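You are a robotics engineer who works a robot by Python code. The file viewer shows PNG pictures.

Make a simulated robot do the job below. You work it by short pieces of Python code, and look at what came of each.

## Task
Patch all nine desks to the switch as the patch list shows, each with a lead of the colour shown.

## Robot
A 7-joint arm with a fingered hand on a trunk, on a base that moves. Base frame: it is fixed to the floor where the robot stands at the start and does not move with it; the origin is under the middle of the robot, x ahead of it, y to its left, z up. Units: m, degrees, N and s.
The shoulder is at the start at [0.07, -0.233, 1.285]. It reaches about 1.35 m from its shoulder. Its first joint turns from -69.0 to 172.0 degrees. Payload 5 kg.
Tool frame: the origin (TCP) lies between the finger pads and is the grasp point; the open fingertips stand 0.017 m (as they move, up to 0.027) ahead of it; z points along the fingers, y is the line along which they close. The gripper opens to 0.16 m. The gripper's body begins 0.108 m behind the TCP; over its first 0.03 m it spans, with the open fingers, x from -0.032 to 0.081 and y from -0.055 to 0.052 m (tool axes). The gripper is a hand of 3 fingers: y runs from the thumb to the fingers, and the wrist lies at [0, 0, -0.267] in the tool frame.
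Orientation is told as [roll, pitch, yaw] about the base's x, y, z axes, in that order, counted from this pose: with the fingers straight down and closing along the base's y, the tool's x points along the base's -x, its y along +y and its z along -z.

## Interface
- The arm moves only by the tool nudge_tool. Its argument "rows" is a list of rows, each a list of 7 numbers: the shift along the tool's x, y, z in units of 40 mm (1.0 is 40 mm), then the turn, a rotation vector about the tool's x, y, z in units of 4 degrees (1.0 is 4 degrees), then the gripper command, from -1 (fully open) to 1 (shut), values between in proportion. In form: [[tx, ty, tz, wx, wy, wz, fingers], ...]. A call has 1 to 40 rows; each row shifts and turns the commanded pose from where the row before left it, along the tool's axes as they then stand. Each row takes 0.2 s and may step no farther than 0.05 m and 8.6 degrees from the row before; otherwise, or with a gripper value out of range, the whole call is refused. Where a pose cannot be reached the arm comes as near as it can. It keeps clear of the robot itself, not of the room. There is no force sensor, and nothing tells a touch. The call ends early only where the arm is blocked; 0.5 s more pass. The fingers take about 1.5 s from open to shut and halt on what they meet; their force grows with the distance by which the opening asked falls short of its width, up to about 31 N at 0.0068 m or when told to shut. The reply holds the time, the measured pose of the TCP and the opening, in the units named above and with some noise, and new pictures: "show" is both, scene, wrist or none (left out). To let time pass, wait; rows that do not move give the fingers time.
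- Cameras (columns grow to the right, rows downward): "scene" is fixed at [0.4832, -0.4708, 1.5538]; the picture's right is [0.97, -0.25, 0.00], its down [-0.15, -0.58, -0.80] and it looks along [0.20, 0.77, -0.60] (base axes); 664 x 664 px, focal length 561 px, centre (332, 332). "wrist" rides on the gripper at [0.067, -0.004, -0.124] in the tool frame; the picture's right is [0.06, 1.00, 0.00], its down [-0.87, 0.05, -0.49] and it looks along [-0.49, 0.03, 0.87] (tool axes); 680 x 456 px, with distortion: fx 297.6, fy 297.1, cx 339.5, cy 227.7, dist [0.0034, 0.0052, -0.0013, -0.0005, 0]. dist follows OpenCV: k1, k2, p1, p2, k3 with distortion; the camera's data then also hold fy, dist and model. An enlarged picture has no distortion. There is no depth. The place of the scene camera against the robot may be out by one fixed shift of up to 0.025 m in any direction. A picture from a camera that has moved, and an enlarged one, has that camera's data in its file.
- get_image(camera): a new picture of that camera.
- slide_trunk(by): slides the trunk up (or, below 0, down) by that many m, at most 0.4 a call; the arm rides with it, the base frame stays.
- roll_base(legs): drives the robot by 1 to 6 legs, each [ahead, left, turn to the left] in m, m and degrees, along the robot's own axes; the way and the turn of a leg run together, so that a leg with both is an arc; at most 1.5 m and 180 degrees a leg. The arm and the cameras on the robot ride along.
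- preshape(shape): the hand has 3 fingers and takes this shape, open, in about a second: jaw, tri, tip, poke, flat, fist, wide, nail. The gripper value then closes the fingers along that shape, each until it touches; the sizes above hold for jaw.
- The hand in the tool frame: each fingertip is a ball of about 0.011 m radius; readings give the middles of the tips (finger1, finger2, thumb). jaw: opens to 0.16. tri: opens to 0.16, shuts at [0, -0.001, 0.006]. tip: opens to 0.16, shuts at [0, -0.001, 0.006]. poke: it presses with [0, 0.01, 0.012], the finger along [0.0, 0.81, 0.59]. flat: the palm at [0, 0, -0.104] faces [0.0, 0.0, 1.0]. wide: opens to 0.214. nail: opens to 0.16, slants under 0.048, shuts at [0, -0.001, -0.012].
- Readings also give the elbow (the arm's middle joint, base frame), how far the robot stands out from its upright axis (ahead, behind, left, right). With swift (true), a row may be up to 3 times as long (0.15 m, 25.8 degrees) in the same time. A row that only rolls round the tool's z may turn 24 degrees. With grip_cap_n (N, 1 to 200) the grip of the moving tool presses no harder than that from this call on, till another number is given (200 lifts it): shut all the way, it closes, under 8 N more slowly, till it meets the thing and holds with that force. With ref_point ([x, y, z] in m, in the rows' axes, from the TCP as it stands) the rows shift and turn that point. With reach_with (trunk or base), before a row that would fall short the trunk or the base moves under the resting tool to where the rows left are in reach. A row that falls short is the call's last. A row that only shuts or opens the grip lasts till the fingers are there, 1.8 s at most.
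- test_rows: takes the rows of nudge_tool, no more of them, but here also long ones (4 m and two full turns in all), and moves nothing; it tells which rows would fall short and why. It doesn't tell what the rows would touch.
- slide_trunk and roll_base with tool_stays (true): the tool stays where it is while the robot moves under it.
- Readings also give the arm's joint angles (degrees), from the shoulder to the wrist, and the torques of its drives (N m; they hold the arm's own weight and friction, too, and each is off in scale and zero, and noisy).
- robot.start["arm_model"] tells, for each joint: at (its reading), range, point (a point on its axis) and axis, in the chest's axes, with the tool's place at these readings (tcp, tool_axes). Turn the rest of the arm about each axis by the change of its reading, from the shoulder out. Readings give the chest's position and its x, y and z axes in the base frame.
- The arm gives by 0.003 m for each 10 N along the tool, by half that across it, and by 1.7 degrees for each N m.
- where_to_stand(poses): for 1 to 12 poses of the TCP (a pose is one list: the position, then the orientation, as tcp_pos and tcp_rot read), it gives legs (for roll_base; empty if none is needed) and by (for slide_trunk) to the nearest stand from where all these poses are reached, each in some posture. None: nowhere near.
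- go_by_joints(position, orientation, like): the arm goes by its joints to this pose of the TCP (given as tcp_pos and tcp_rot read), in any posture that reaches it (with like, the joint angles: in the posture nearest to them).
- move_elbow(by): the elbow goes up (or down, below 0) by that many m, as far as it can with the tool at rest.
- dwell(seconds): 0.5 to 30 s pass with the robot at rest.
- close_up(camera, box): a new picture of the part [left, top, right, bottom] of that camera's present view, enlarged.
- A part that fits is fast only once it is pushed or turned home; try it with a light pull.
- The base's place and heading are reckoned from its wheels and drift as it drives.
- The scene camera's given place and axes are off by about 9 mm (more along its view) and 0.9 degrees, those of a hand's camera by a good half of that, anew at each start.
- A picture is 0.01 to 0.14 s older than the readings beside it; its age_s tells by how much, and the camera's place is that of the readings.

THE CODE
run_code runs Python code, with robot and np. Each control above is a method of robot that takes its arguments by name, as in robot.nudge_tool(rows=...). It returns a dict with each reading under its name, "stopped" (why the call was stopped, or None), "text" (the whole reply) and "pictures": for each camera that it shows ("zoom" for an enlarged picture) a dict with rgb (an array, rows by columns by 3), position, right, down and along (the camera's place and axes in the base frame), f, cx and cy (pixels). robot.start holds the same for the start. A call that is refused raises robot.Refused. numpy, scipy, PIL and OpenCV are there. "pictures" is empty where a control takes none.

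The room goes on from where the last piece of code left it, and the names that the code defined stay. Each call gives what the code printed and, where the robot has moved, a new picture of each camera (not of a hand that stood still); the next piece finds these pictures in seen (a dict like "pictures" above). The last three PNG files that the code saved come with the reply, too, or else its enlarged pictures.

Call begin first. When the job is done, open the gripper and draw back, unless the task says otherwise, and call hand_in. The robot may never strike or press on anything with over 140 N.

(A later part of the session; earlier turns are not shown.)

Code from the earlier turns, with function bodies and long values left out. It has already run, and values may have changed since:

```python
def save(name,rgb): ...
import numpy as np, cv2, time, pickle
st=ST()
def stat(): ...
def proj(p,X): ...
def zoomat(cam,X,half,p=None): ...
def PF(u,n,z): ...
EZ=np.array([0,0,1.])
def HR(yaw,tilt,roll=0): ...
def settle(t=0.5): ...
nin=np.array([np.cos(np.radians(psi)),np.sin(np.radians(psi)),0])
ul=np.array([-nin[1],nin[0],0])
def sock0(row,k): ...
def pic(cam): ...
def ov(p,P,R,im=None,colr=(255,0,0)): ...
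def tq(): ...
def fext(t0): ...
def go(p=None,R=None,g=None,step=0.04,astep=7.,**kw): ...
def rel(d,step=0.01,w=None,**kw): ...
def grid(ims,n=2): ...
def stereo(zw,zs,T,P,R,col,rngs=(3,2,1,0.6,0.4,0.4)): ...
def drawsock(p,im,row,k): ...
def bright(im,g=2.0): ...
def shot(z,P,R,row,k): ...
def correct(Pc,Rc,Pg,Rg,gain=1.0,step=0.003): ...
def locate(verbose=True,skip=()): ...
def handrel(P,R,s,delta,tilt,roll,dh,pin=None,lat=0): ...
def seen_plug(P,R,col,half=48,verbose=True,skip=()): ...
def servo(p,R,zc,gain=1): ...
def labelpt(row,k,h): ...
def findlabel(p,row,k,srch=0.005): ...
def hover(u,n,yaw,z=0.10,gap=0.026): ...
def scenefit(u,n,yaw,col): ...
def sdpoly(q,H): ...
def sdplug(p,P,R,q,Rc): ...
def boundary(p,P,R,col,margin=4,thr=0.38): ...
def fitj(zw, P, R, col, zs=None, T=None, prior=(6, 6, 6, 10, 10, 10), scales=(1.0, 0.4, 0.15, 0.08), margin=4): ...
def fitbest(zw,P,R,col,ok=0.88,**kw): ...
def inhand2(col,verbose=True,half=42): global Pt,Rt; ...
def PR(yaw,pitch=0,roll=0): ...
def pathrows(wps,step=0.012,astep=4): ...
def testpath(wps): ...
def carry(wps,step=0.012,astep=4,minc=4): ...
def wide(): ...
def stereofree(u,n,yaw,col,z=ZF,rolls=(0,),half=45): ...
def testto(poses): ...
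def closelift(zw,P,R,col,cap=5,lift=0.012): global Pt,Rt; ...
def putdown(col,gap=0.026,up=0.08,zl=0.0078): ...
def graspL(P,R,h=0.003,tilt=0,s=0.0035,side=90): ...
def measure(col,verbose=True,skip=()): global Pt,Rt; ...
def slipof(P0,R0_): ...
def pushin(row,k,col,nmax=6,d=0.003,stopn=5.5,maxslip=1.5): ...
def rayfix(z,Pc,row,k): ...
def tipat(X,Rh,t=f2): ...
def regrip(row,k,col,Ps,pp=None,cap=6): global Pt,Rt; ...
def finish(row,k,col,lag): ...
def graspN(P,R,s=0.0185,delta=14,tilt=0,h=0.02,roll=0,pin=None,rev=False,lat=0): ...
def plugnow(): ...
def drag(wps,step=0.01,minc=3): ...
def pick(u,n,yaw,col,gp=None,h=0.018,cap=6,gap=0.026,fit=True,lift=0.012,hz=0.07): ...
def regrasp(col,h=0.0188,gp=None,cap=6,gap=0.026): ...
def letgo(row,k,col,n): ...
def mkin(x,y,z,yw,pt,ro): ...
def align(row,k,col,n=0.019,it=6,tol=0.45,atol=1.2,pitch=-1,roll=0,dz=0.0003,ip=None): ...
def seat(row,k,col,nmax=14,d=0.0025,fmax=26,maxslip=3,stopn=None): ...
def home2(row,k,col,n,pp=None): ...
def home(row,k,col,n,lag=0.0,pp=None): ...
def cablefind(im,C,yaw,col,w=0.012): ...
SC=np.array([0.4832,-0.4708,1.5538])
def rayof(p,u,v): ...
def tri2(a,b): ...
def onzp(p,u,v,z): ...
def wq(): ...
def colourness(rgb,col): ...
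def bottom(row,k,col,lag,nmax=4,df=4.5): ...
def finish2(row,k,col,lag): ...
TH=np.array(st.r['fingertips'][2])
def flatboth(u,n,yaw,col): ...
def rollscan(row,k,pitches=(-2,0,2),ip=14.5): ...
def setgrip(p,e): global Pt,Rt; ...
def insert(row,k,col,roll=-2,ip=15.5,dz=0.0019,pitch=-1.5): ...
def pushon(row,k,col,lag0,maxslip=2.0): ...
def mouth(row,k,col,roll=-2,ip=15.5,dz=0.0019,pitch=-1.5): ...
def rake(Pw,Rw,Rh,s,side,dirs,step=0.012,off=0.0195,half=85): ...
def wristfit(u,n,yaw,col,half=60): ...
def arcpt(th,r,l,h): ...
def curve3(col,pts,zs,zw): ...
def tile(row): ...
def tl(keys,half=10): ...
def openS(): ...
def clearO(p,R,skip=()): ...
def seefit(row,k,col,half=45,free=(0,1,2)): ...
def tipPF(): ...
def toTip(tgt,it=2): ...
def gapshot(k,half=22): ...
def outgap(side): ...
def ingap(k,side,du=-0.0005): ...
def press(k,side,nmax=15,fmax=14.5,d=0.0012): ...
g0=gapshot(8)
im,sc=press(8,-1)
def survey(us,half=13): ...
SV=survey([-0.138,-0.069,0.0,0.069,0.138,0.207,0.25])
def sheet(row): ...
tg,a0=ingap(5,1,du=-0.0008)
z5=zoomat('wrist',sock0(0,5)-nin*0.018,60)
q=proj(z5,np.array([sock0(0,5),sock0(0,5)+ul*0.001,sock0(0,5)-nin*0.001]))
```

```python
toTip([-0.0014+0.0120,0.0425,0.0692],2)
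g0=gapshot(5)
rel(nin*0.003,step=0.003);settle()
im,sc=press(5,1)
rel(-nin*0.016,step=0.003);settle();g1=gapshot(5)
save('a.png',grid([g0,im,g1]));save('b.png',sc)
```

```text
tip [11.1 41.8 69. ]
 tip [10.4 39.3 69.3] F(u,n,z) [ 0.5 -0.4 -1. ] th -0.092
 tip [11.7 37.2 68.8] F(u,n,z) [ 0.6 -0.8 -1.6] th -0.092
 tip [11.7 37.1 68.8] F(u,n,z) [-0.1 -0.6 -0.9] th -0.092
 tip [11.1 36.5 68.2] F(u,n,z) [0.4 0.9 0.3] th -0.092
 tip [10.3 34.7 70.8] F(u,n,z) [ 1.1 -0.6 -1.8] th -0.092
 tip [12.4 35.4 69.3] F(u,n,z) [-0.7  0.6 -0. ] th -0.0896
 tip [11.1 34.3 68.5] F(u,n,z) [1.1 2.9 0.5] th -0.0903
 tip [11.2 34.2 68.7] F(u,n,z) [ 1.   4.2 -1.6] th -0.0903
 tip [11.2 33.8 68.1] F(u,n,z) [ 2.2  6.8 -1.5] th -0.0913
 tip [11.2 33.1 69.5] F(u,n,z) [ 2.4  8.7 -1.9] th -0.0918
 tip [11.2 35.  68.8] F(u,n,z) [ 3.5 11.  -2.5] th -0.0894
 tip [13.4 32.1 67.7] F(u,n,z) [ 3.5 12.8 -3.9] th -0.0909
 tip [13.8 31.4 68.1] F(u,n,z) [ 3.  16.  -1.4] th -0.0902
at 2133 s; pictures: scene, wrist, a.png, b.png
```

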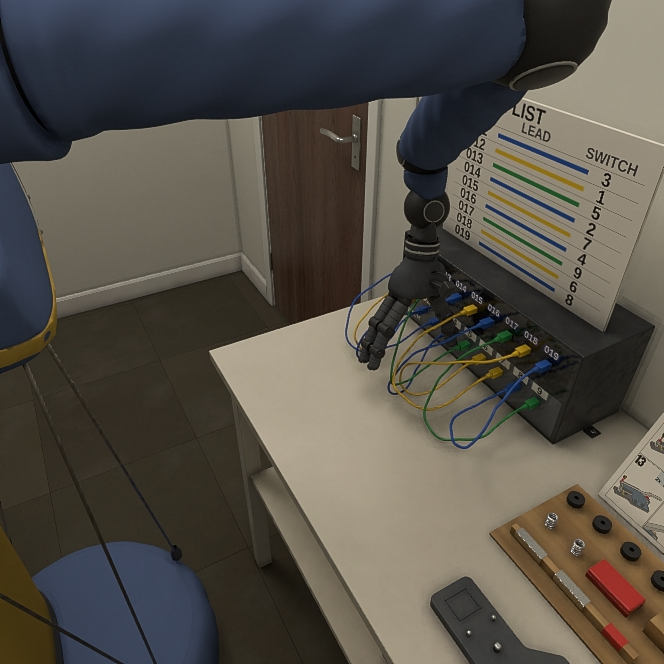

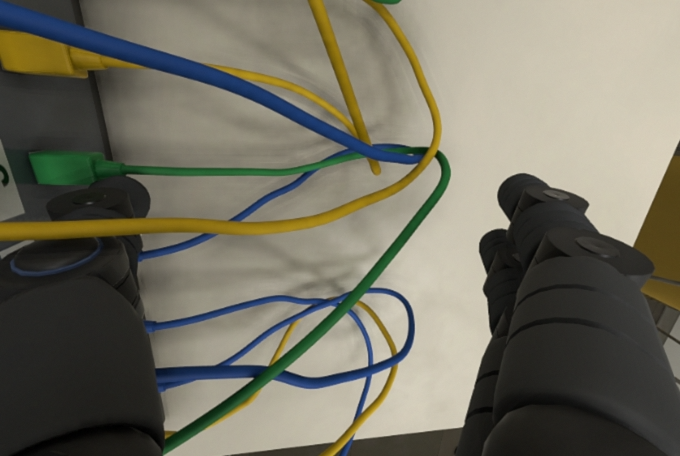

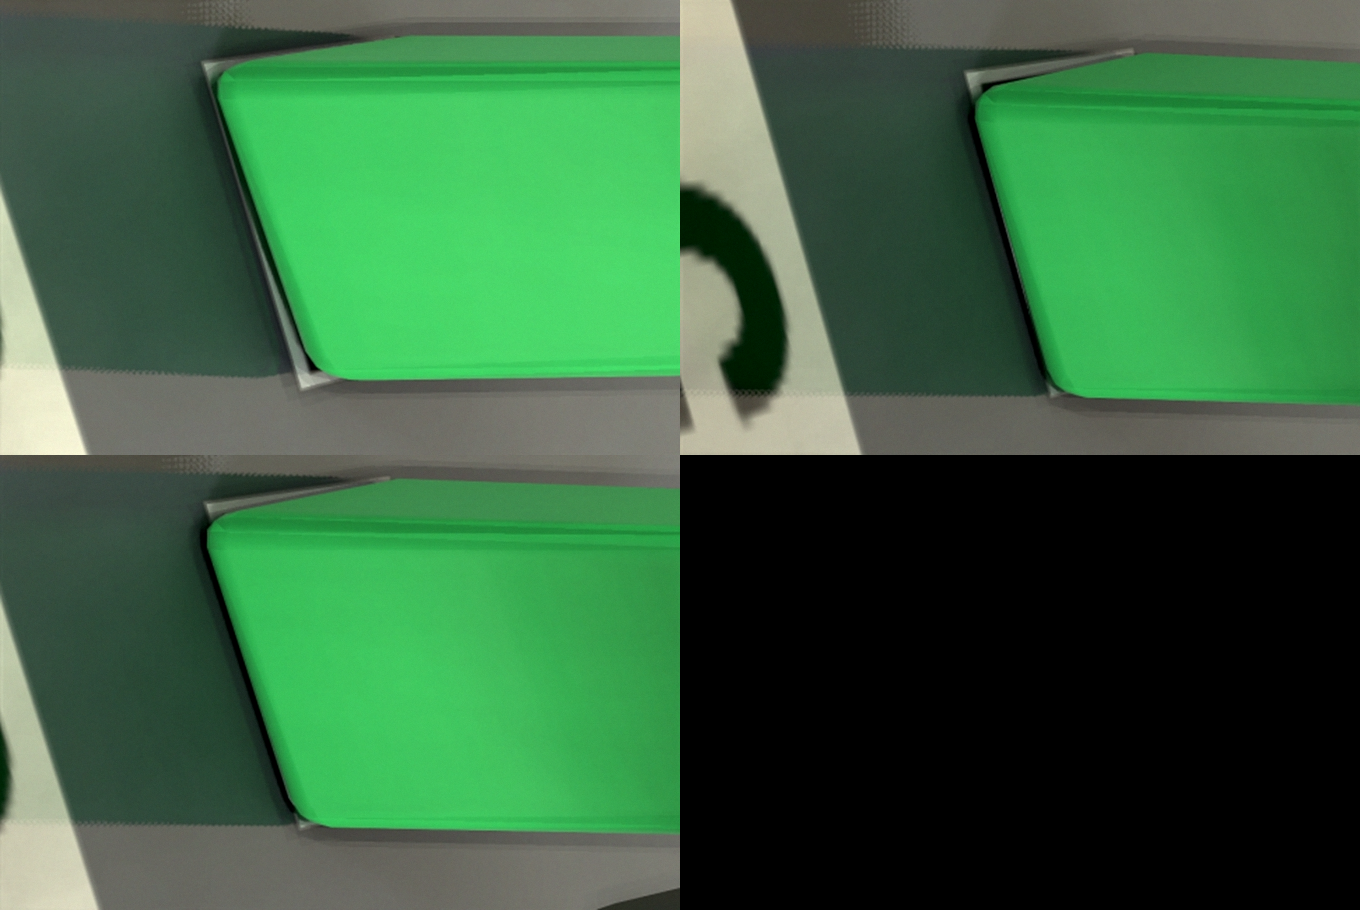

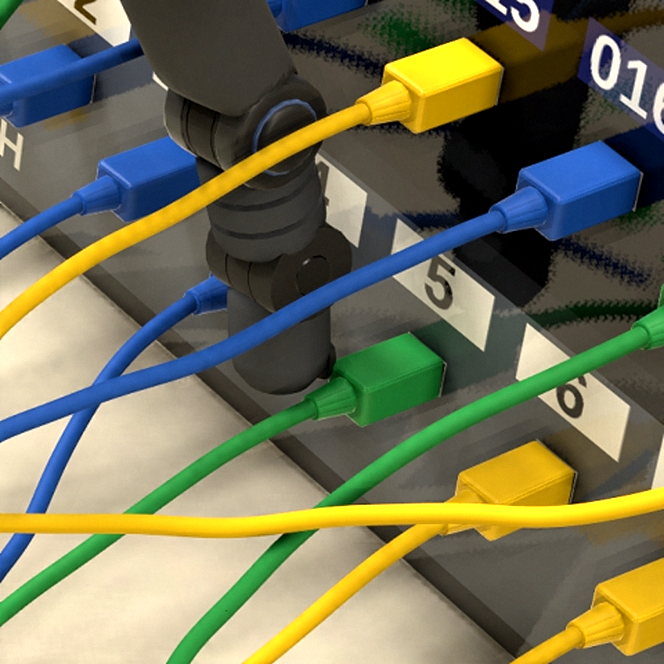

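```python
print(st.r['fingertips'],(tipPF()*1e3).round(1));t0=tq()
rel(-nin*0.005,step=0.003);settle(1.5);print(st.r['fingertips'],(tipPF()*1e3).round(1),fext(t0)[:3].round(1))
save('a.png',bright(zoomat('scene',sock0(0,5)-nin*0.03+EZ*0.03,45)['rgb']))
```

```text
[[0.015, 0.09, 0.007], [-0.0155, 0.0908, 0.0064], [0.0003, -0.0978, 0.0032]] [10.8 33.  70.4]
[[0.015, 0.09, 0.007], [-0.0155, 0.0908, 0.0064], [-0.0001, -0.0917, 0.0041]] [11.5 44.  70.8] [-0.5 -0.5  1.6]
at 2135 s; pictures: scene, wrist, a.png
```

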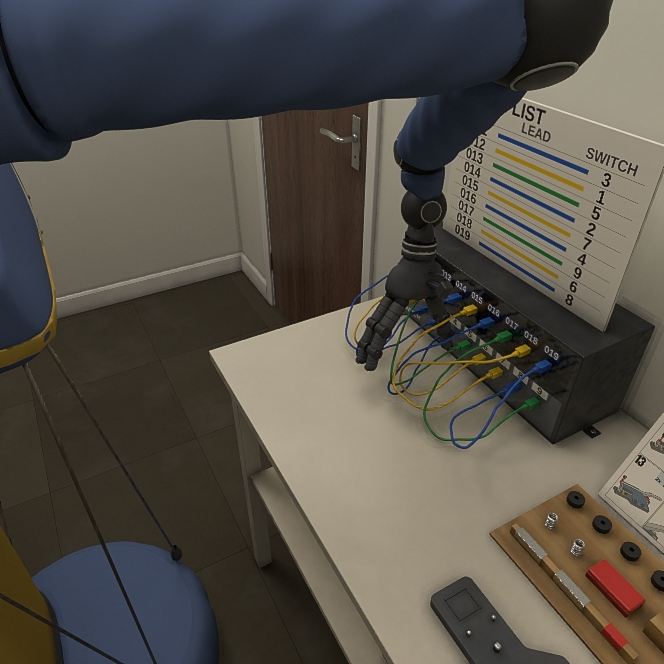

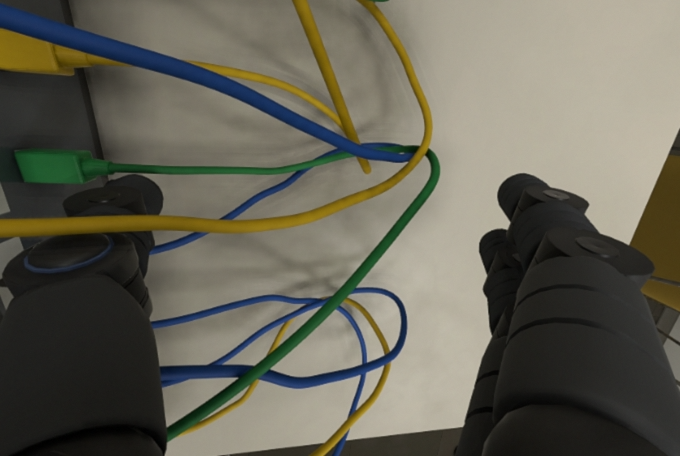

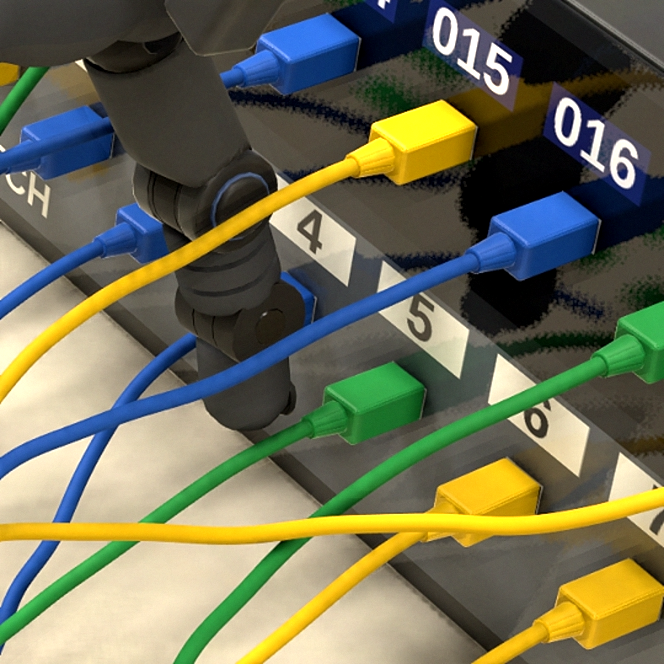

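```python
rel((EZ+ul*np.tan(np.radians(10)))*0.118,step=0.008);settle()
tg,a0=ingap(6,-1,du=-0.0008)
z5=zoomat('wrist',sock0(0,6)-nin*0.012,50)
q=proj(z5,np.array([sock0(0,6),sock0(0,6)+ul*0.001,sock0(0,6)-nin*0.001]));print((q[1:]-q[0]).round(1),tg)
z7=zoomat('wrist',sock0(0,7)-nin*0.02,50)
save('a.png',grid([a0,bright(ov(z5,sock0(0,6)-nin*0.0005,PR(0))),bright(ov(z7,sock0(0,7)-nin*0.0003,PR(0)))]));save('b.png',bright(zoomat('scene',sock0(0,6)-nin*0.1+EZ*0.04,90)['rgb']))
```

```text
{'table': (57.8, 30), 'panel': (28.0, 34), 'list': (94.0, 53), 'plugs': (11.1, 39), 'upcab': (0.5, 41)}
elbow-SC 0.356
[-60.7  44.5  83.8]
[[4.1 6.9]
 [9.5 0.1]] [-0.0574  0.0345  0.0698]
at 2147 s; pictures: scene, wrist, a.png, b.png
```

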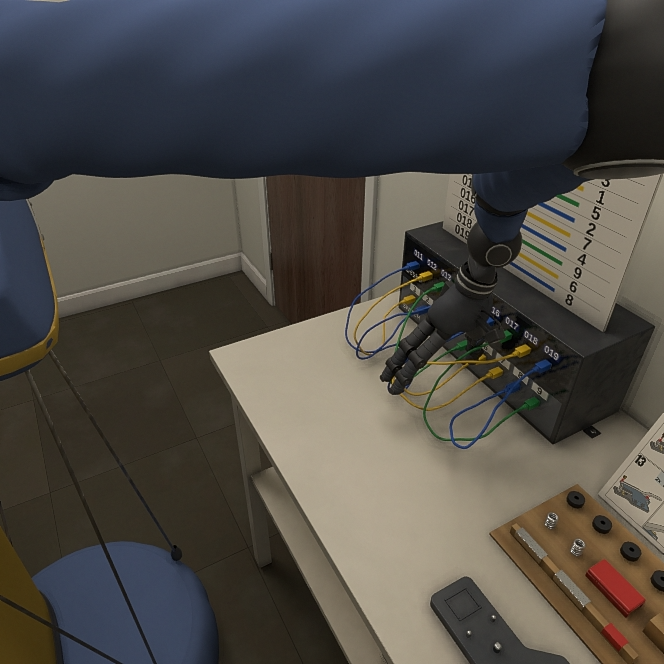

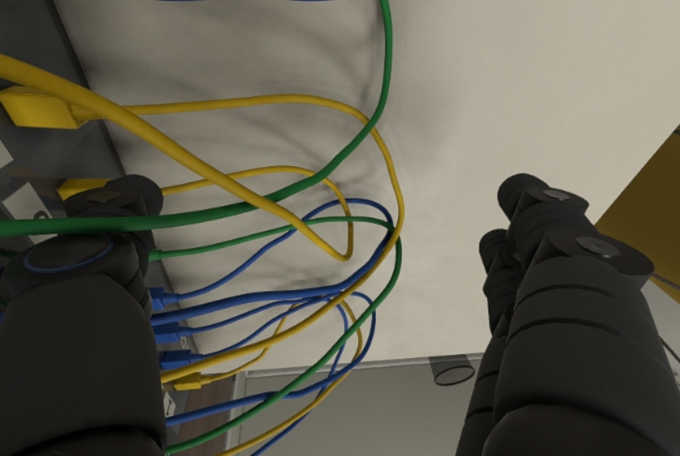

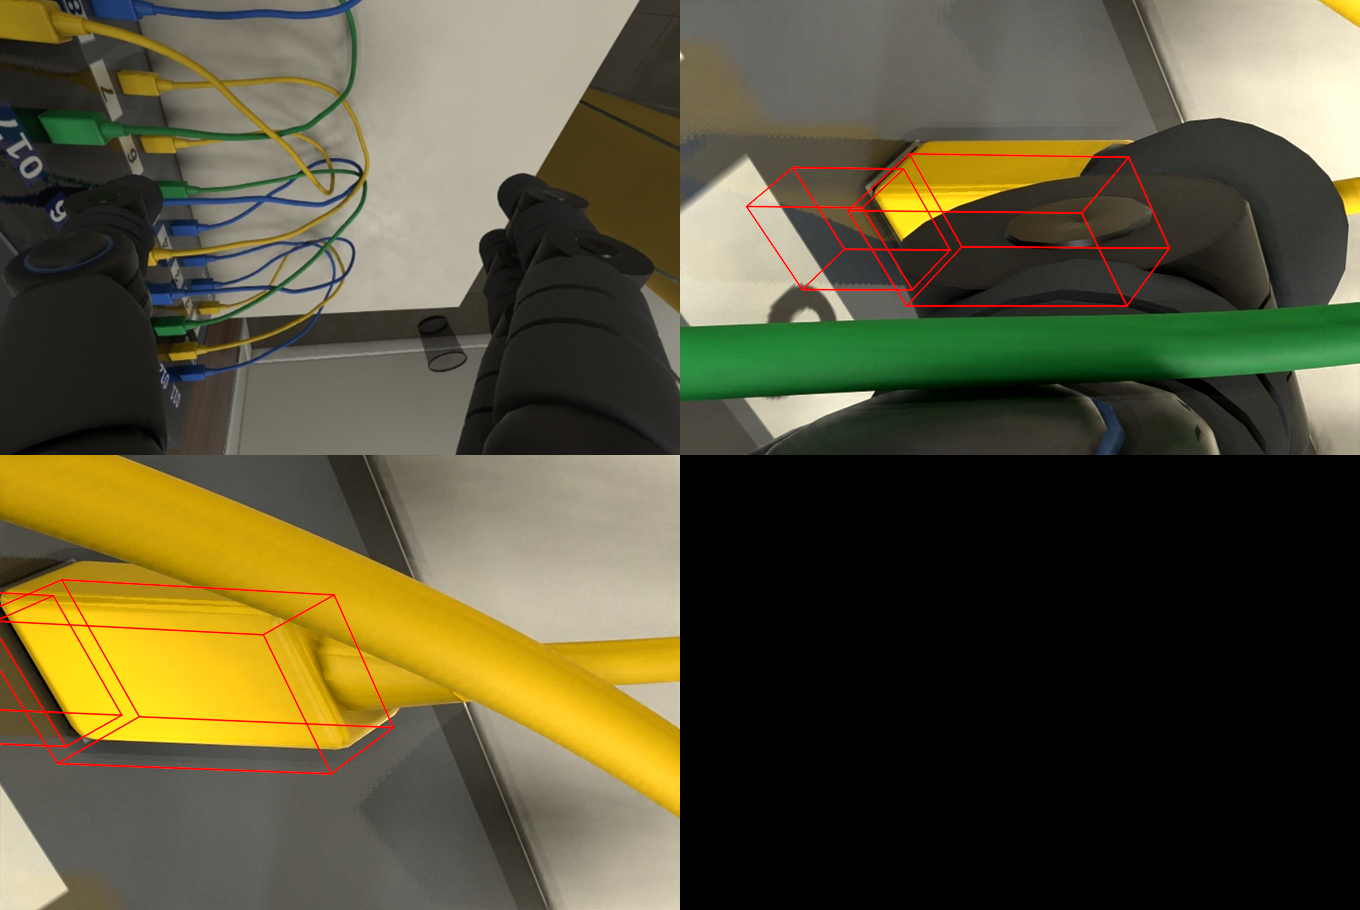

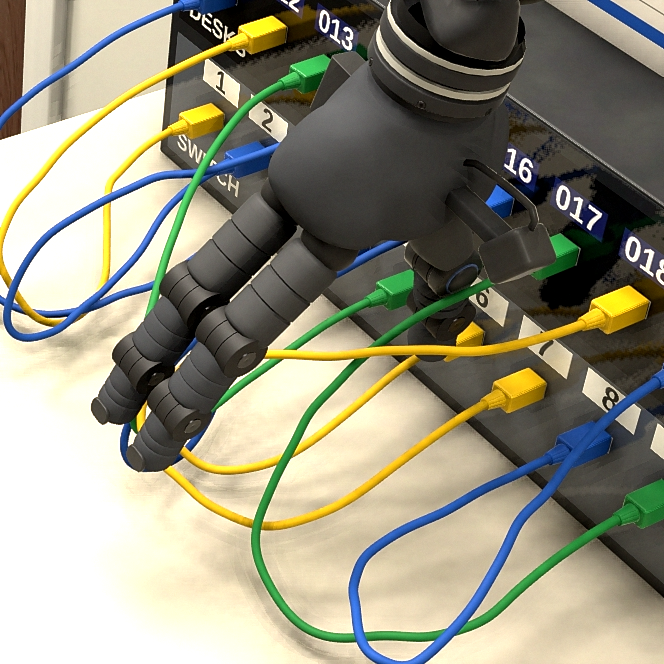

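```python
toTip([-0.0595,0.0425,0.0690],2)
g0=gapshot(6)
rel(nin*0.003,step=0.003);settle()
im,sc=press(6,-1)
rel(-nin*0.019,step=0.003);settle(1.5);g1=gapshot(6);print(st.r['fingertips'],(tipPF()*1e3).round(1))
save('a.png',grid([g0,im,g1]));save('b.png',sc)
```

```text
tip [-59.8  43.   69.5]
 tip [-59.3  38.2  70.5] F(u,n,z) [ 0.1 -0.1 -0.9] th -0.0917
 tip [-60.1  38.5  69.9] F(u,n,z) [-0.5  0.2 -0.1] th -0.0917
 tip [-58.7  36.7  69. ] F(u,n,z) [-0.   0.1 -1.8] th -0.092
 tip [-60.   34.3  68.2] F(u,n,z) [ 0.1 -0.  -2.1] th -0.0927
 tip [-60.   34.7  68.4] F(u,n,z) [ 1.  -1.1 -3.4] th -0.0911
 tip [-59.9  34.5  68.5] F(u,n,z) [ 0.6  0.5 -3.9] th -0.0911
 tip [-60.5  33.8  67.9] F(u,n,z) [ 0.2  3.4 -2.4] th -0.0914
 tip [-60.7  34.6  68. ] F(u,n,z) [-0.4  5.3 -2.1] th -0.0902
 tip [-60.3  33.1  68.7] F(u,n,z) [-0.   6.8 -2.8] th -0.0908
 tip [-60.4  33.5  68.2] F(u,n,z) [-0.9 10.6 -1.7] th -0.0899
 tip [-59.5  33.4  67.6] F(u,n,z) [-0.3 13.1 -2.3] th -0.0907
 tip [-59.7  33.1  68.3] F(u,n,z) [ 0.4 14.6 -3. ] th -0.0898
[[0.015, 0.09, 0.007], [-0.0155, 0.0908, 0.0064], [-0.0004, -0.0921, 0.0041]] [-59.6  44.6  69.9]
at 2167 s; pictures: scene, wrist, a.png, b.png
```

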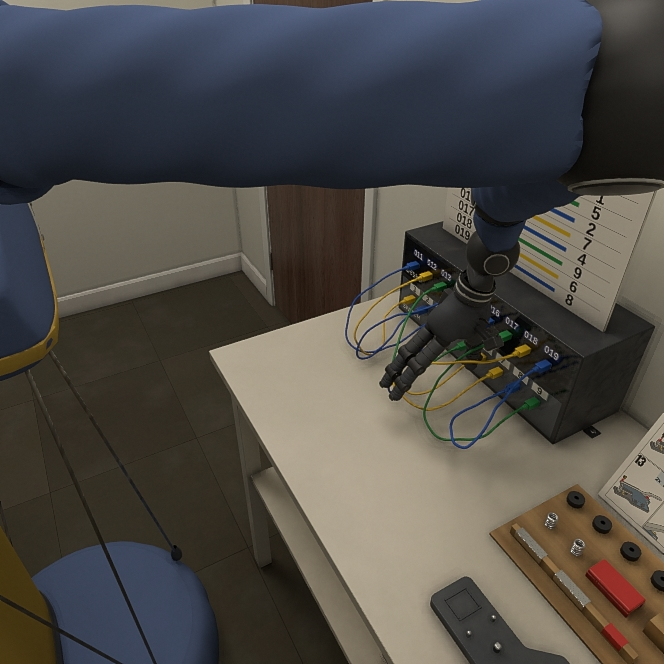

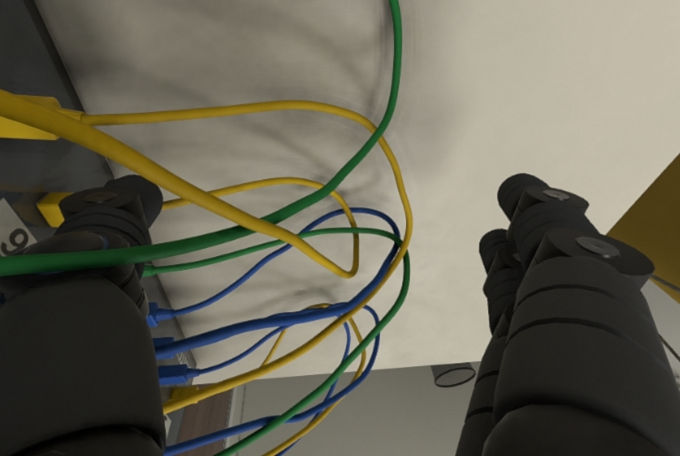

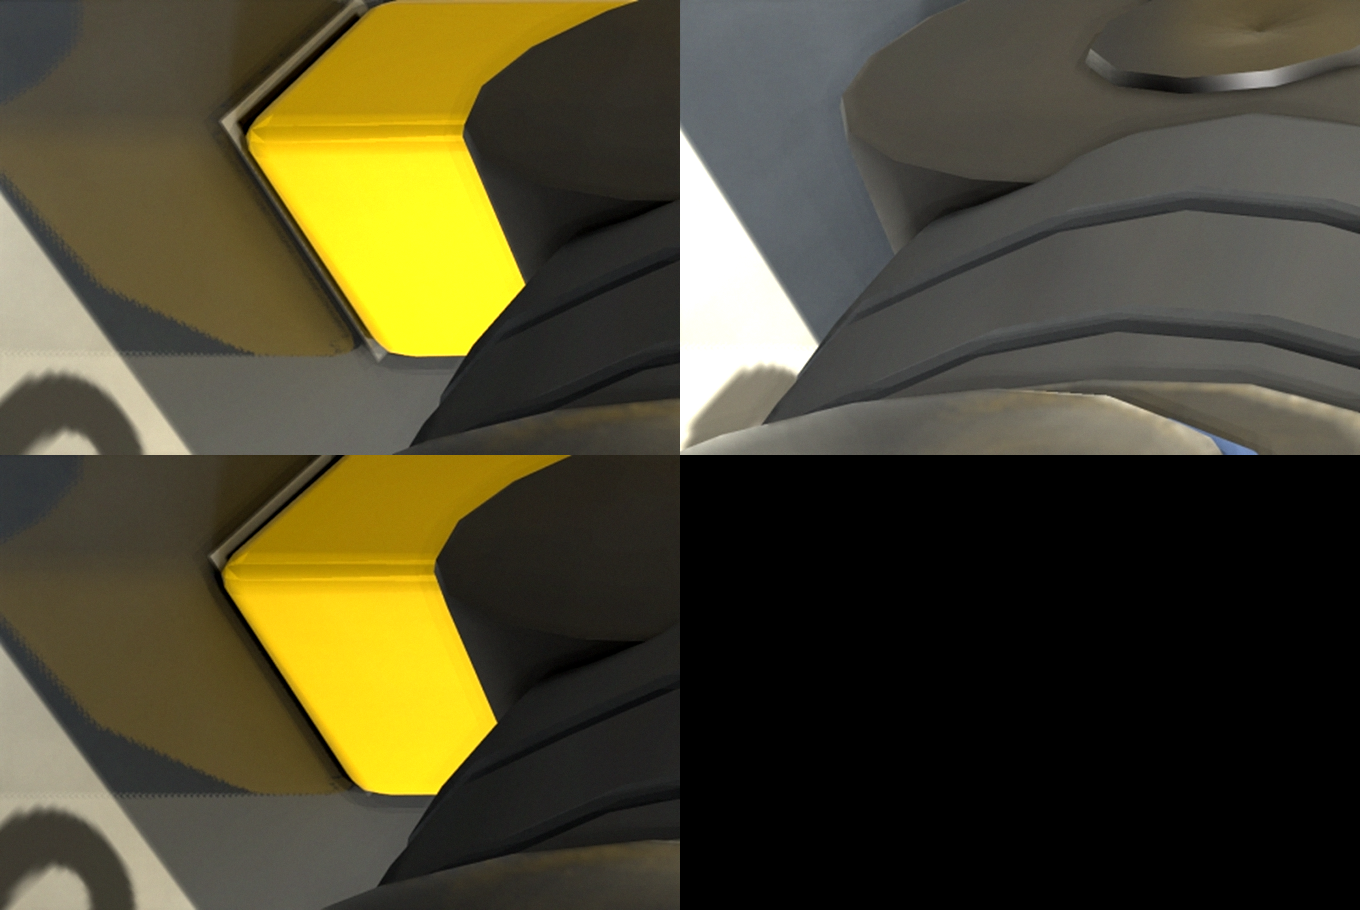

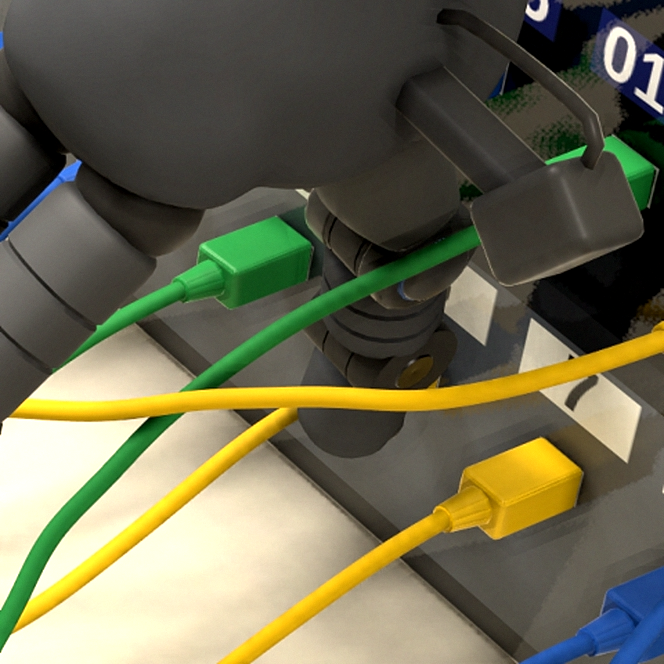

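```python
rel((EZ-ul*np.tan(np.radians(10)))*0.12,step=0.008);settle()
SV=survey([-0.138,-0.092,-0.046,0.0,0.046,0.092,0.138,0.184,0.23])
save('a.png',sheet(0));save('b.png',sheet(1))
```

```text
at 2189 s; pictures: scene, wrist, a.png, b.png
```

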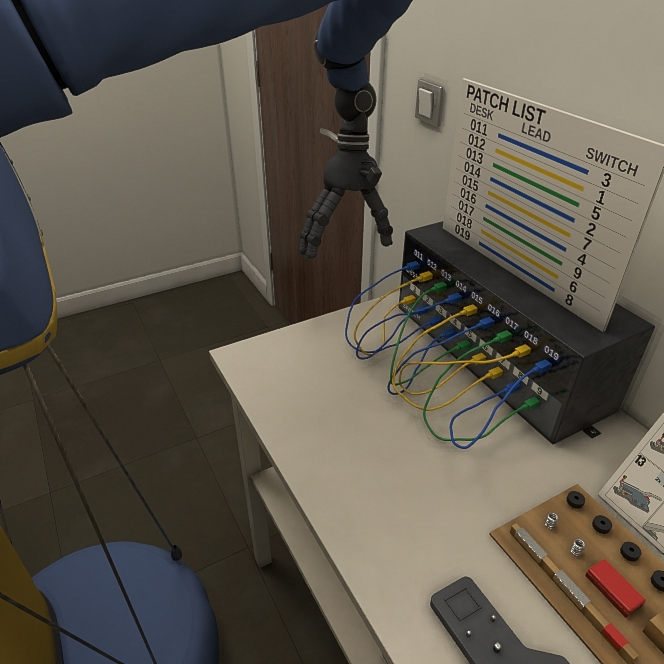

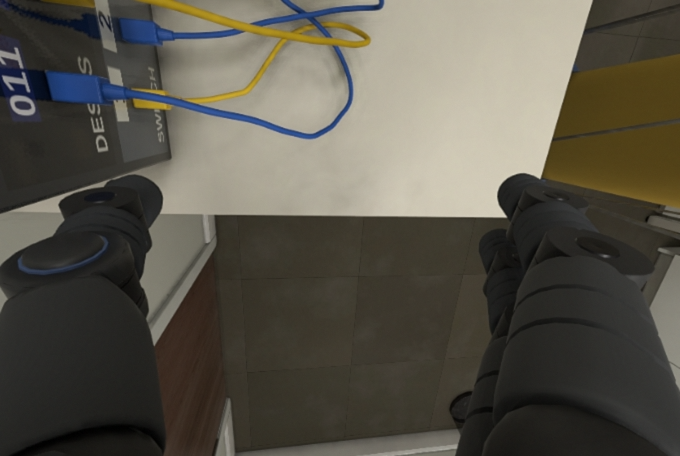

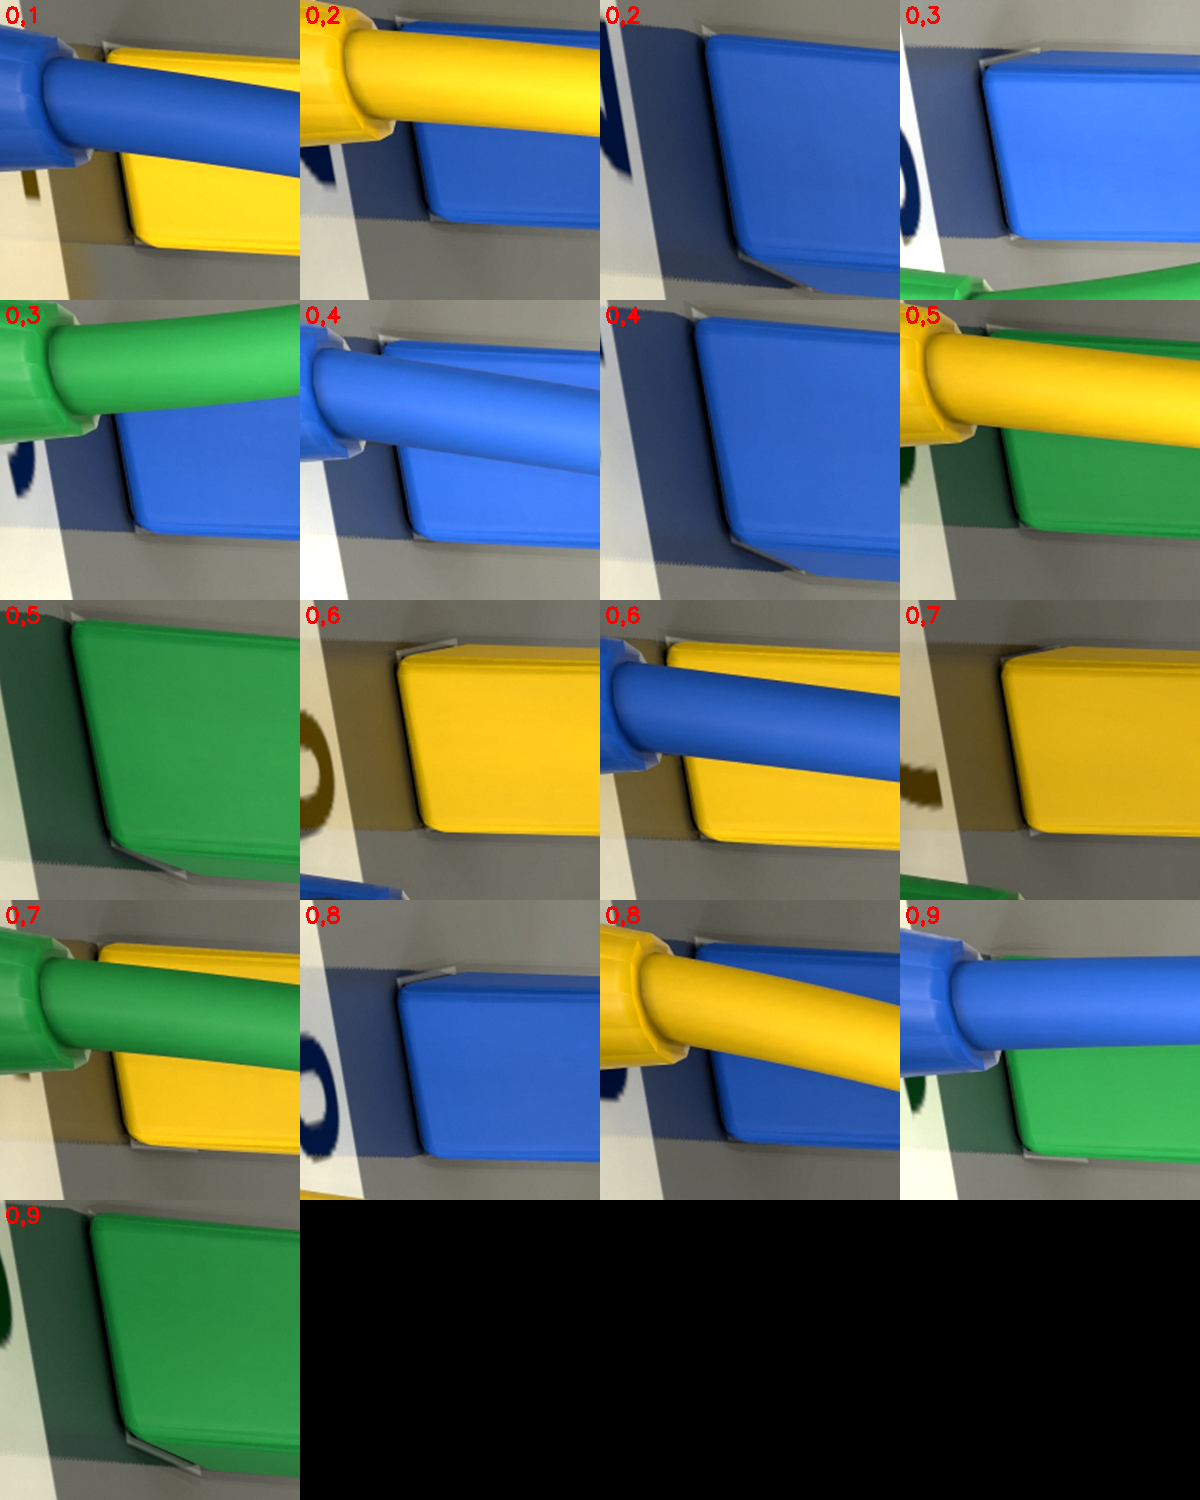

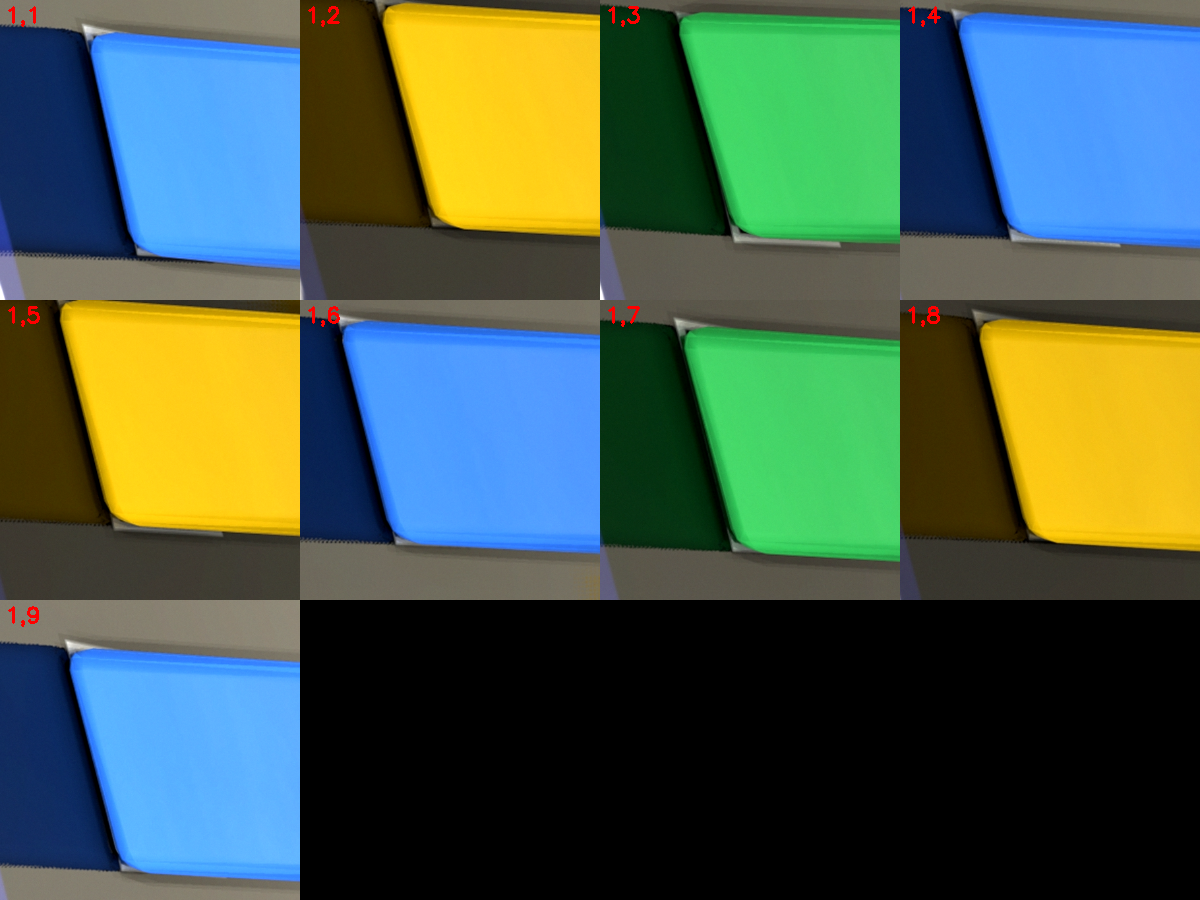

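```python
p1=PF(0.15,0.22,0.30);p2=PF(0.02,0.16,0.28);p3=PF(0.20,0.33,0.33)
print(testto([(p1,HR(45,0,0)),(p2,HR(0,-5,0)),(p3,HR(0,15,0))]))
go(p1,HR(45,0,0),step=0.02);go(p2,HR(0,-5,0),step=0.02);settle();print(np.linalg.norm(np.array(st.r['elbow'])-SC))
w=zoomat('wrist',PF(0,0.1,0.07),195)['rgb'];save('a.png',cv2.resize(np.ascontiguousarray(w[::-1,::-1]),None,fx=1.8,fy=1.8))
go(p3,HR(0,15,0),g=-1,step=0.02);settle(1.0);stat();print(np.linalg.norm(np.array(st.r['elbow'])-SC))
robot.dwell(seconds=5)
z1=robot.close_up(camera='scene',box=[335,235,575,475])['pictures']['zoom']['rgb'];z2=robot.close_up(camera='scene',box=[430,70,664,304])['pictures']['zoom']['rgb']
save('b.png',np.hstack([z1,z2]))
save('c.png',np.hstack([robot.start['pictures']['scene']['rgb'],robot.get_image(camera='scene')['pictures']['scene']['rgb']]))
```

```text
every row is in reach
0.4415764260012076
t 2198.2 pos [0.5777, 0.4129, 1.1319] rot [0.2, -15.2, 14.8] gap 0.1595 err [-0.7 -1.1  2. ] [ 0.24 -0.14 -0.22] q [116.7, 11.5, -109.3, 136.8, -70.0, -4.6, 121.8] chest [0.0889, 0.2486, 1.4357]
0.618931013926431
at 2203 s; pictures: scene, wrist, a.png, b.png, c.png
```

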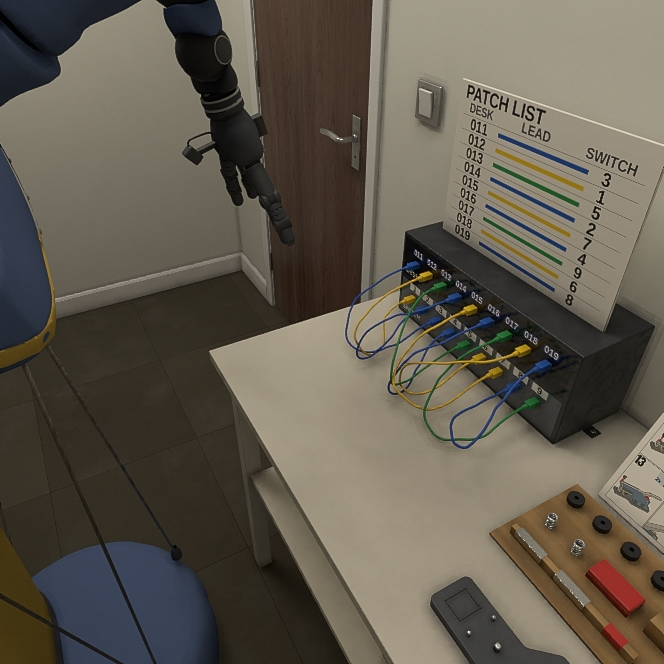

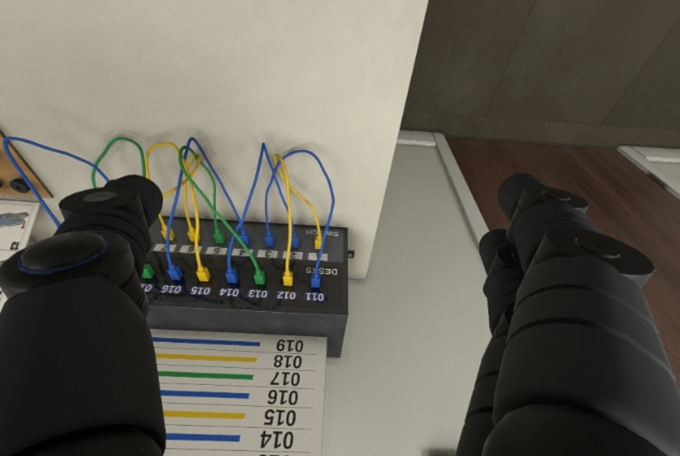

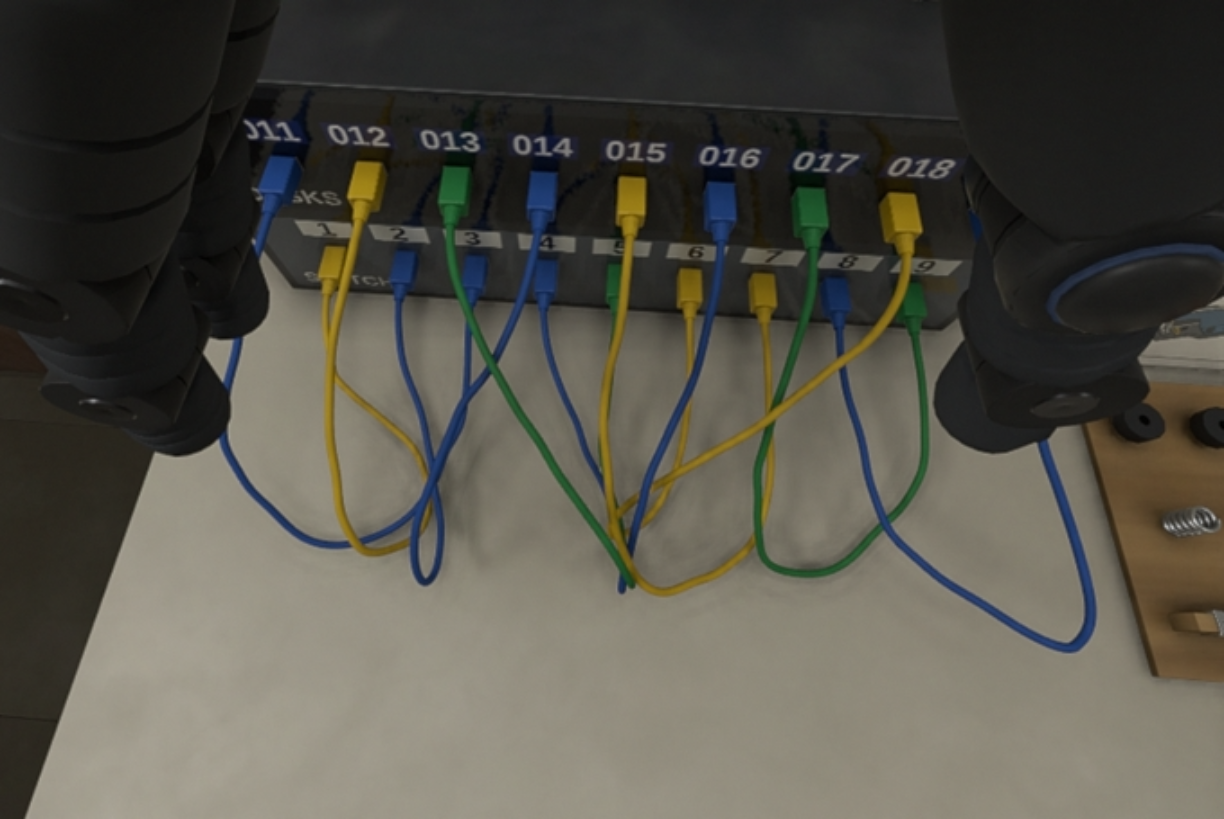

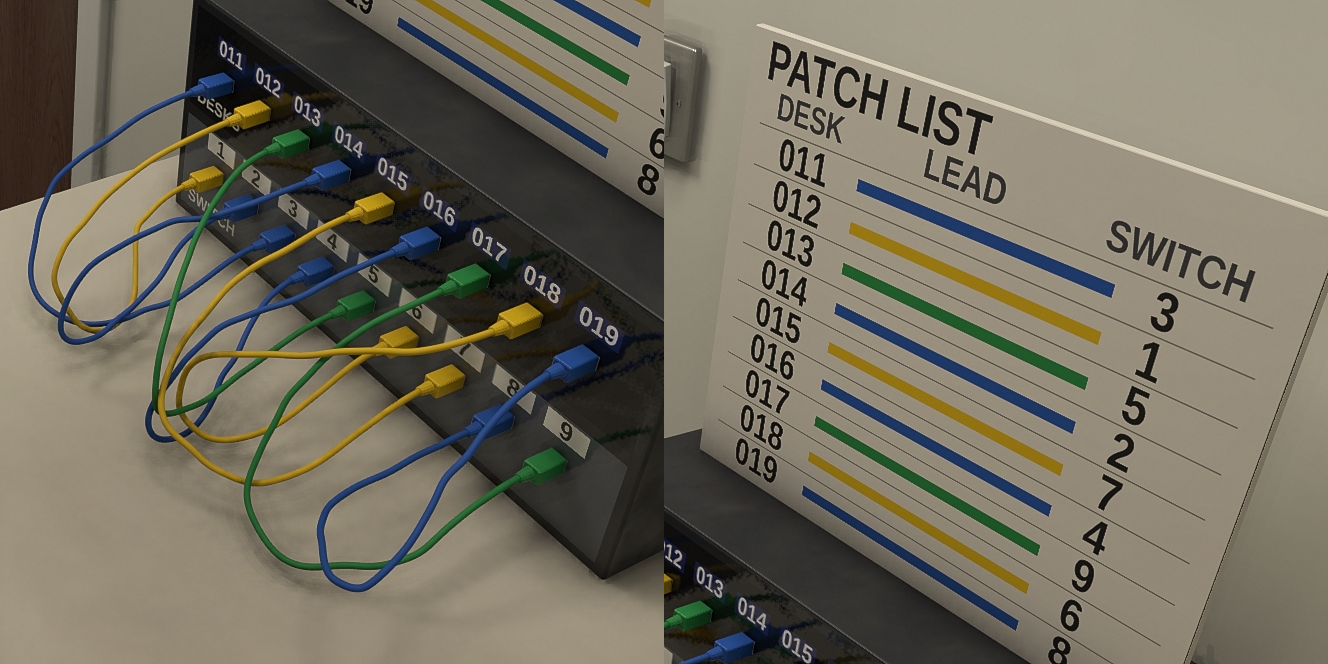

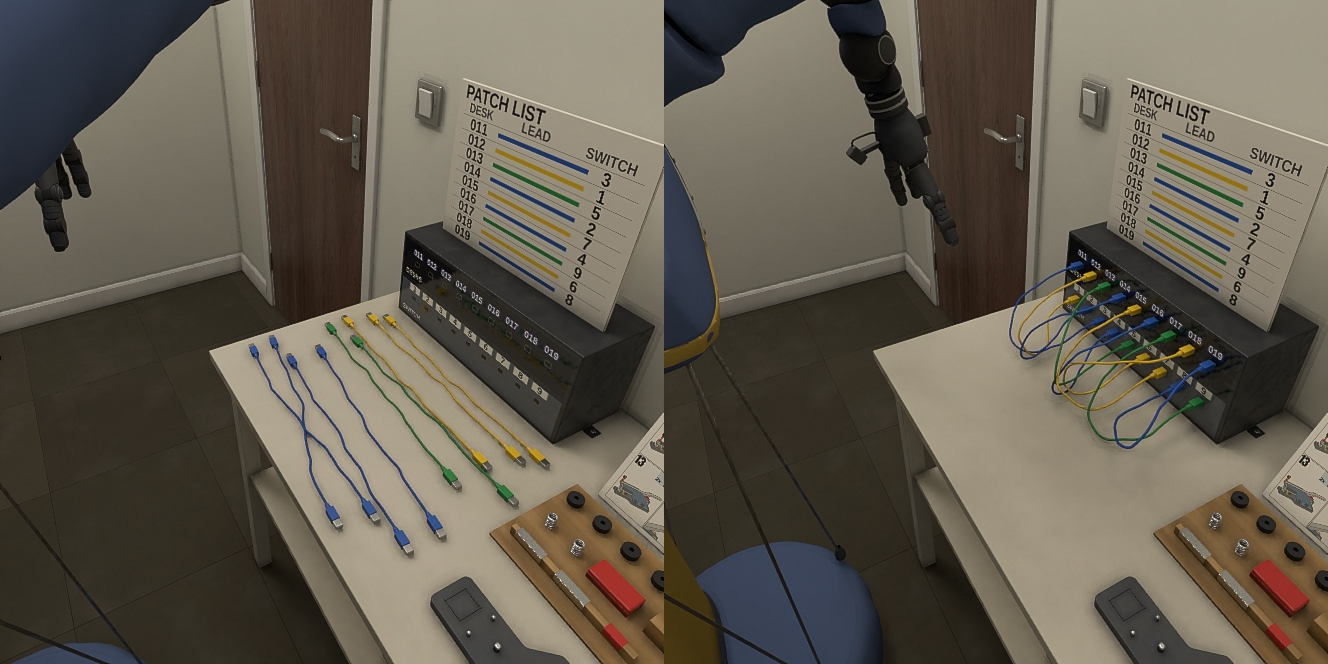

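Request:
hand_in()

```text
Handed in.
```

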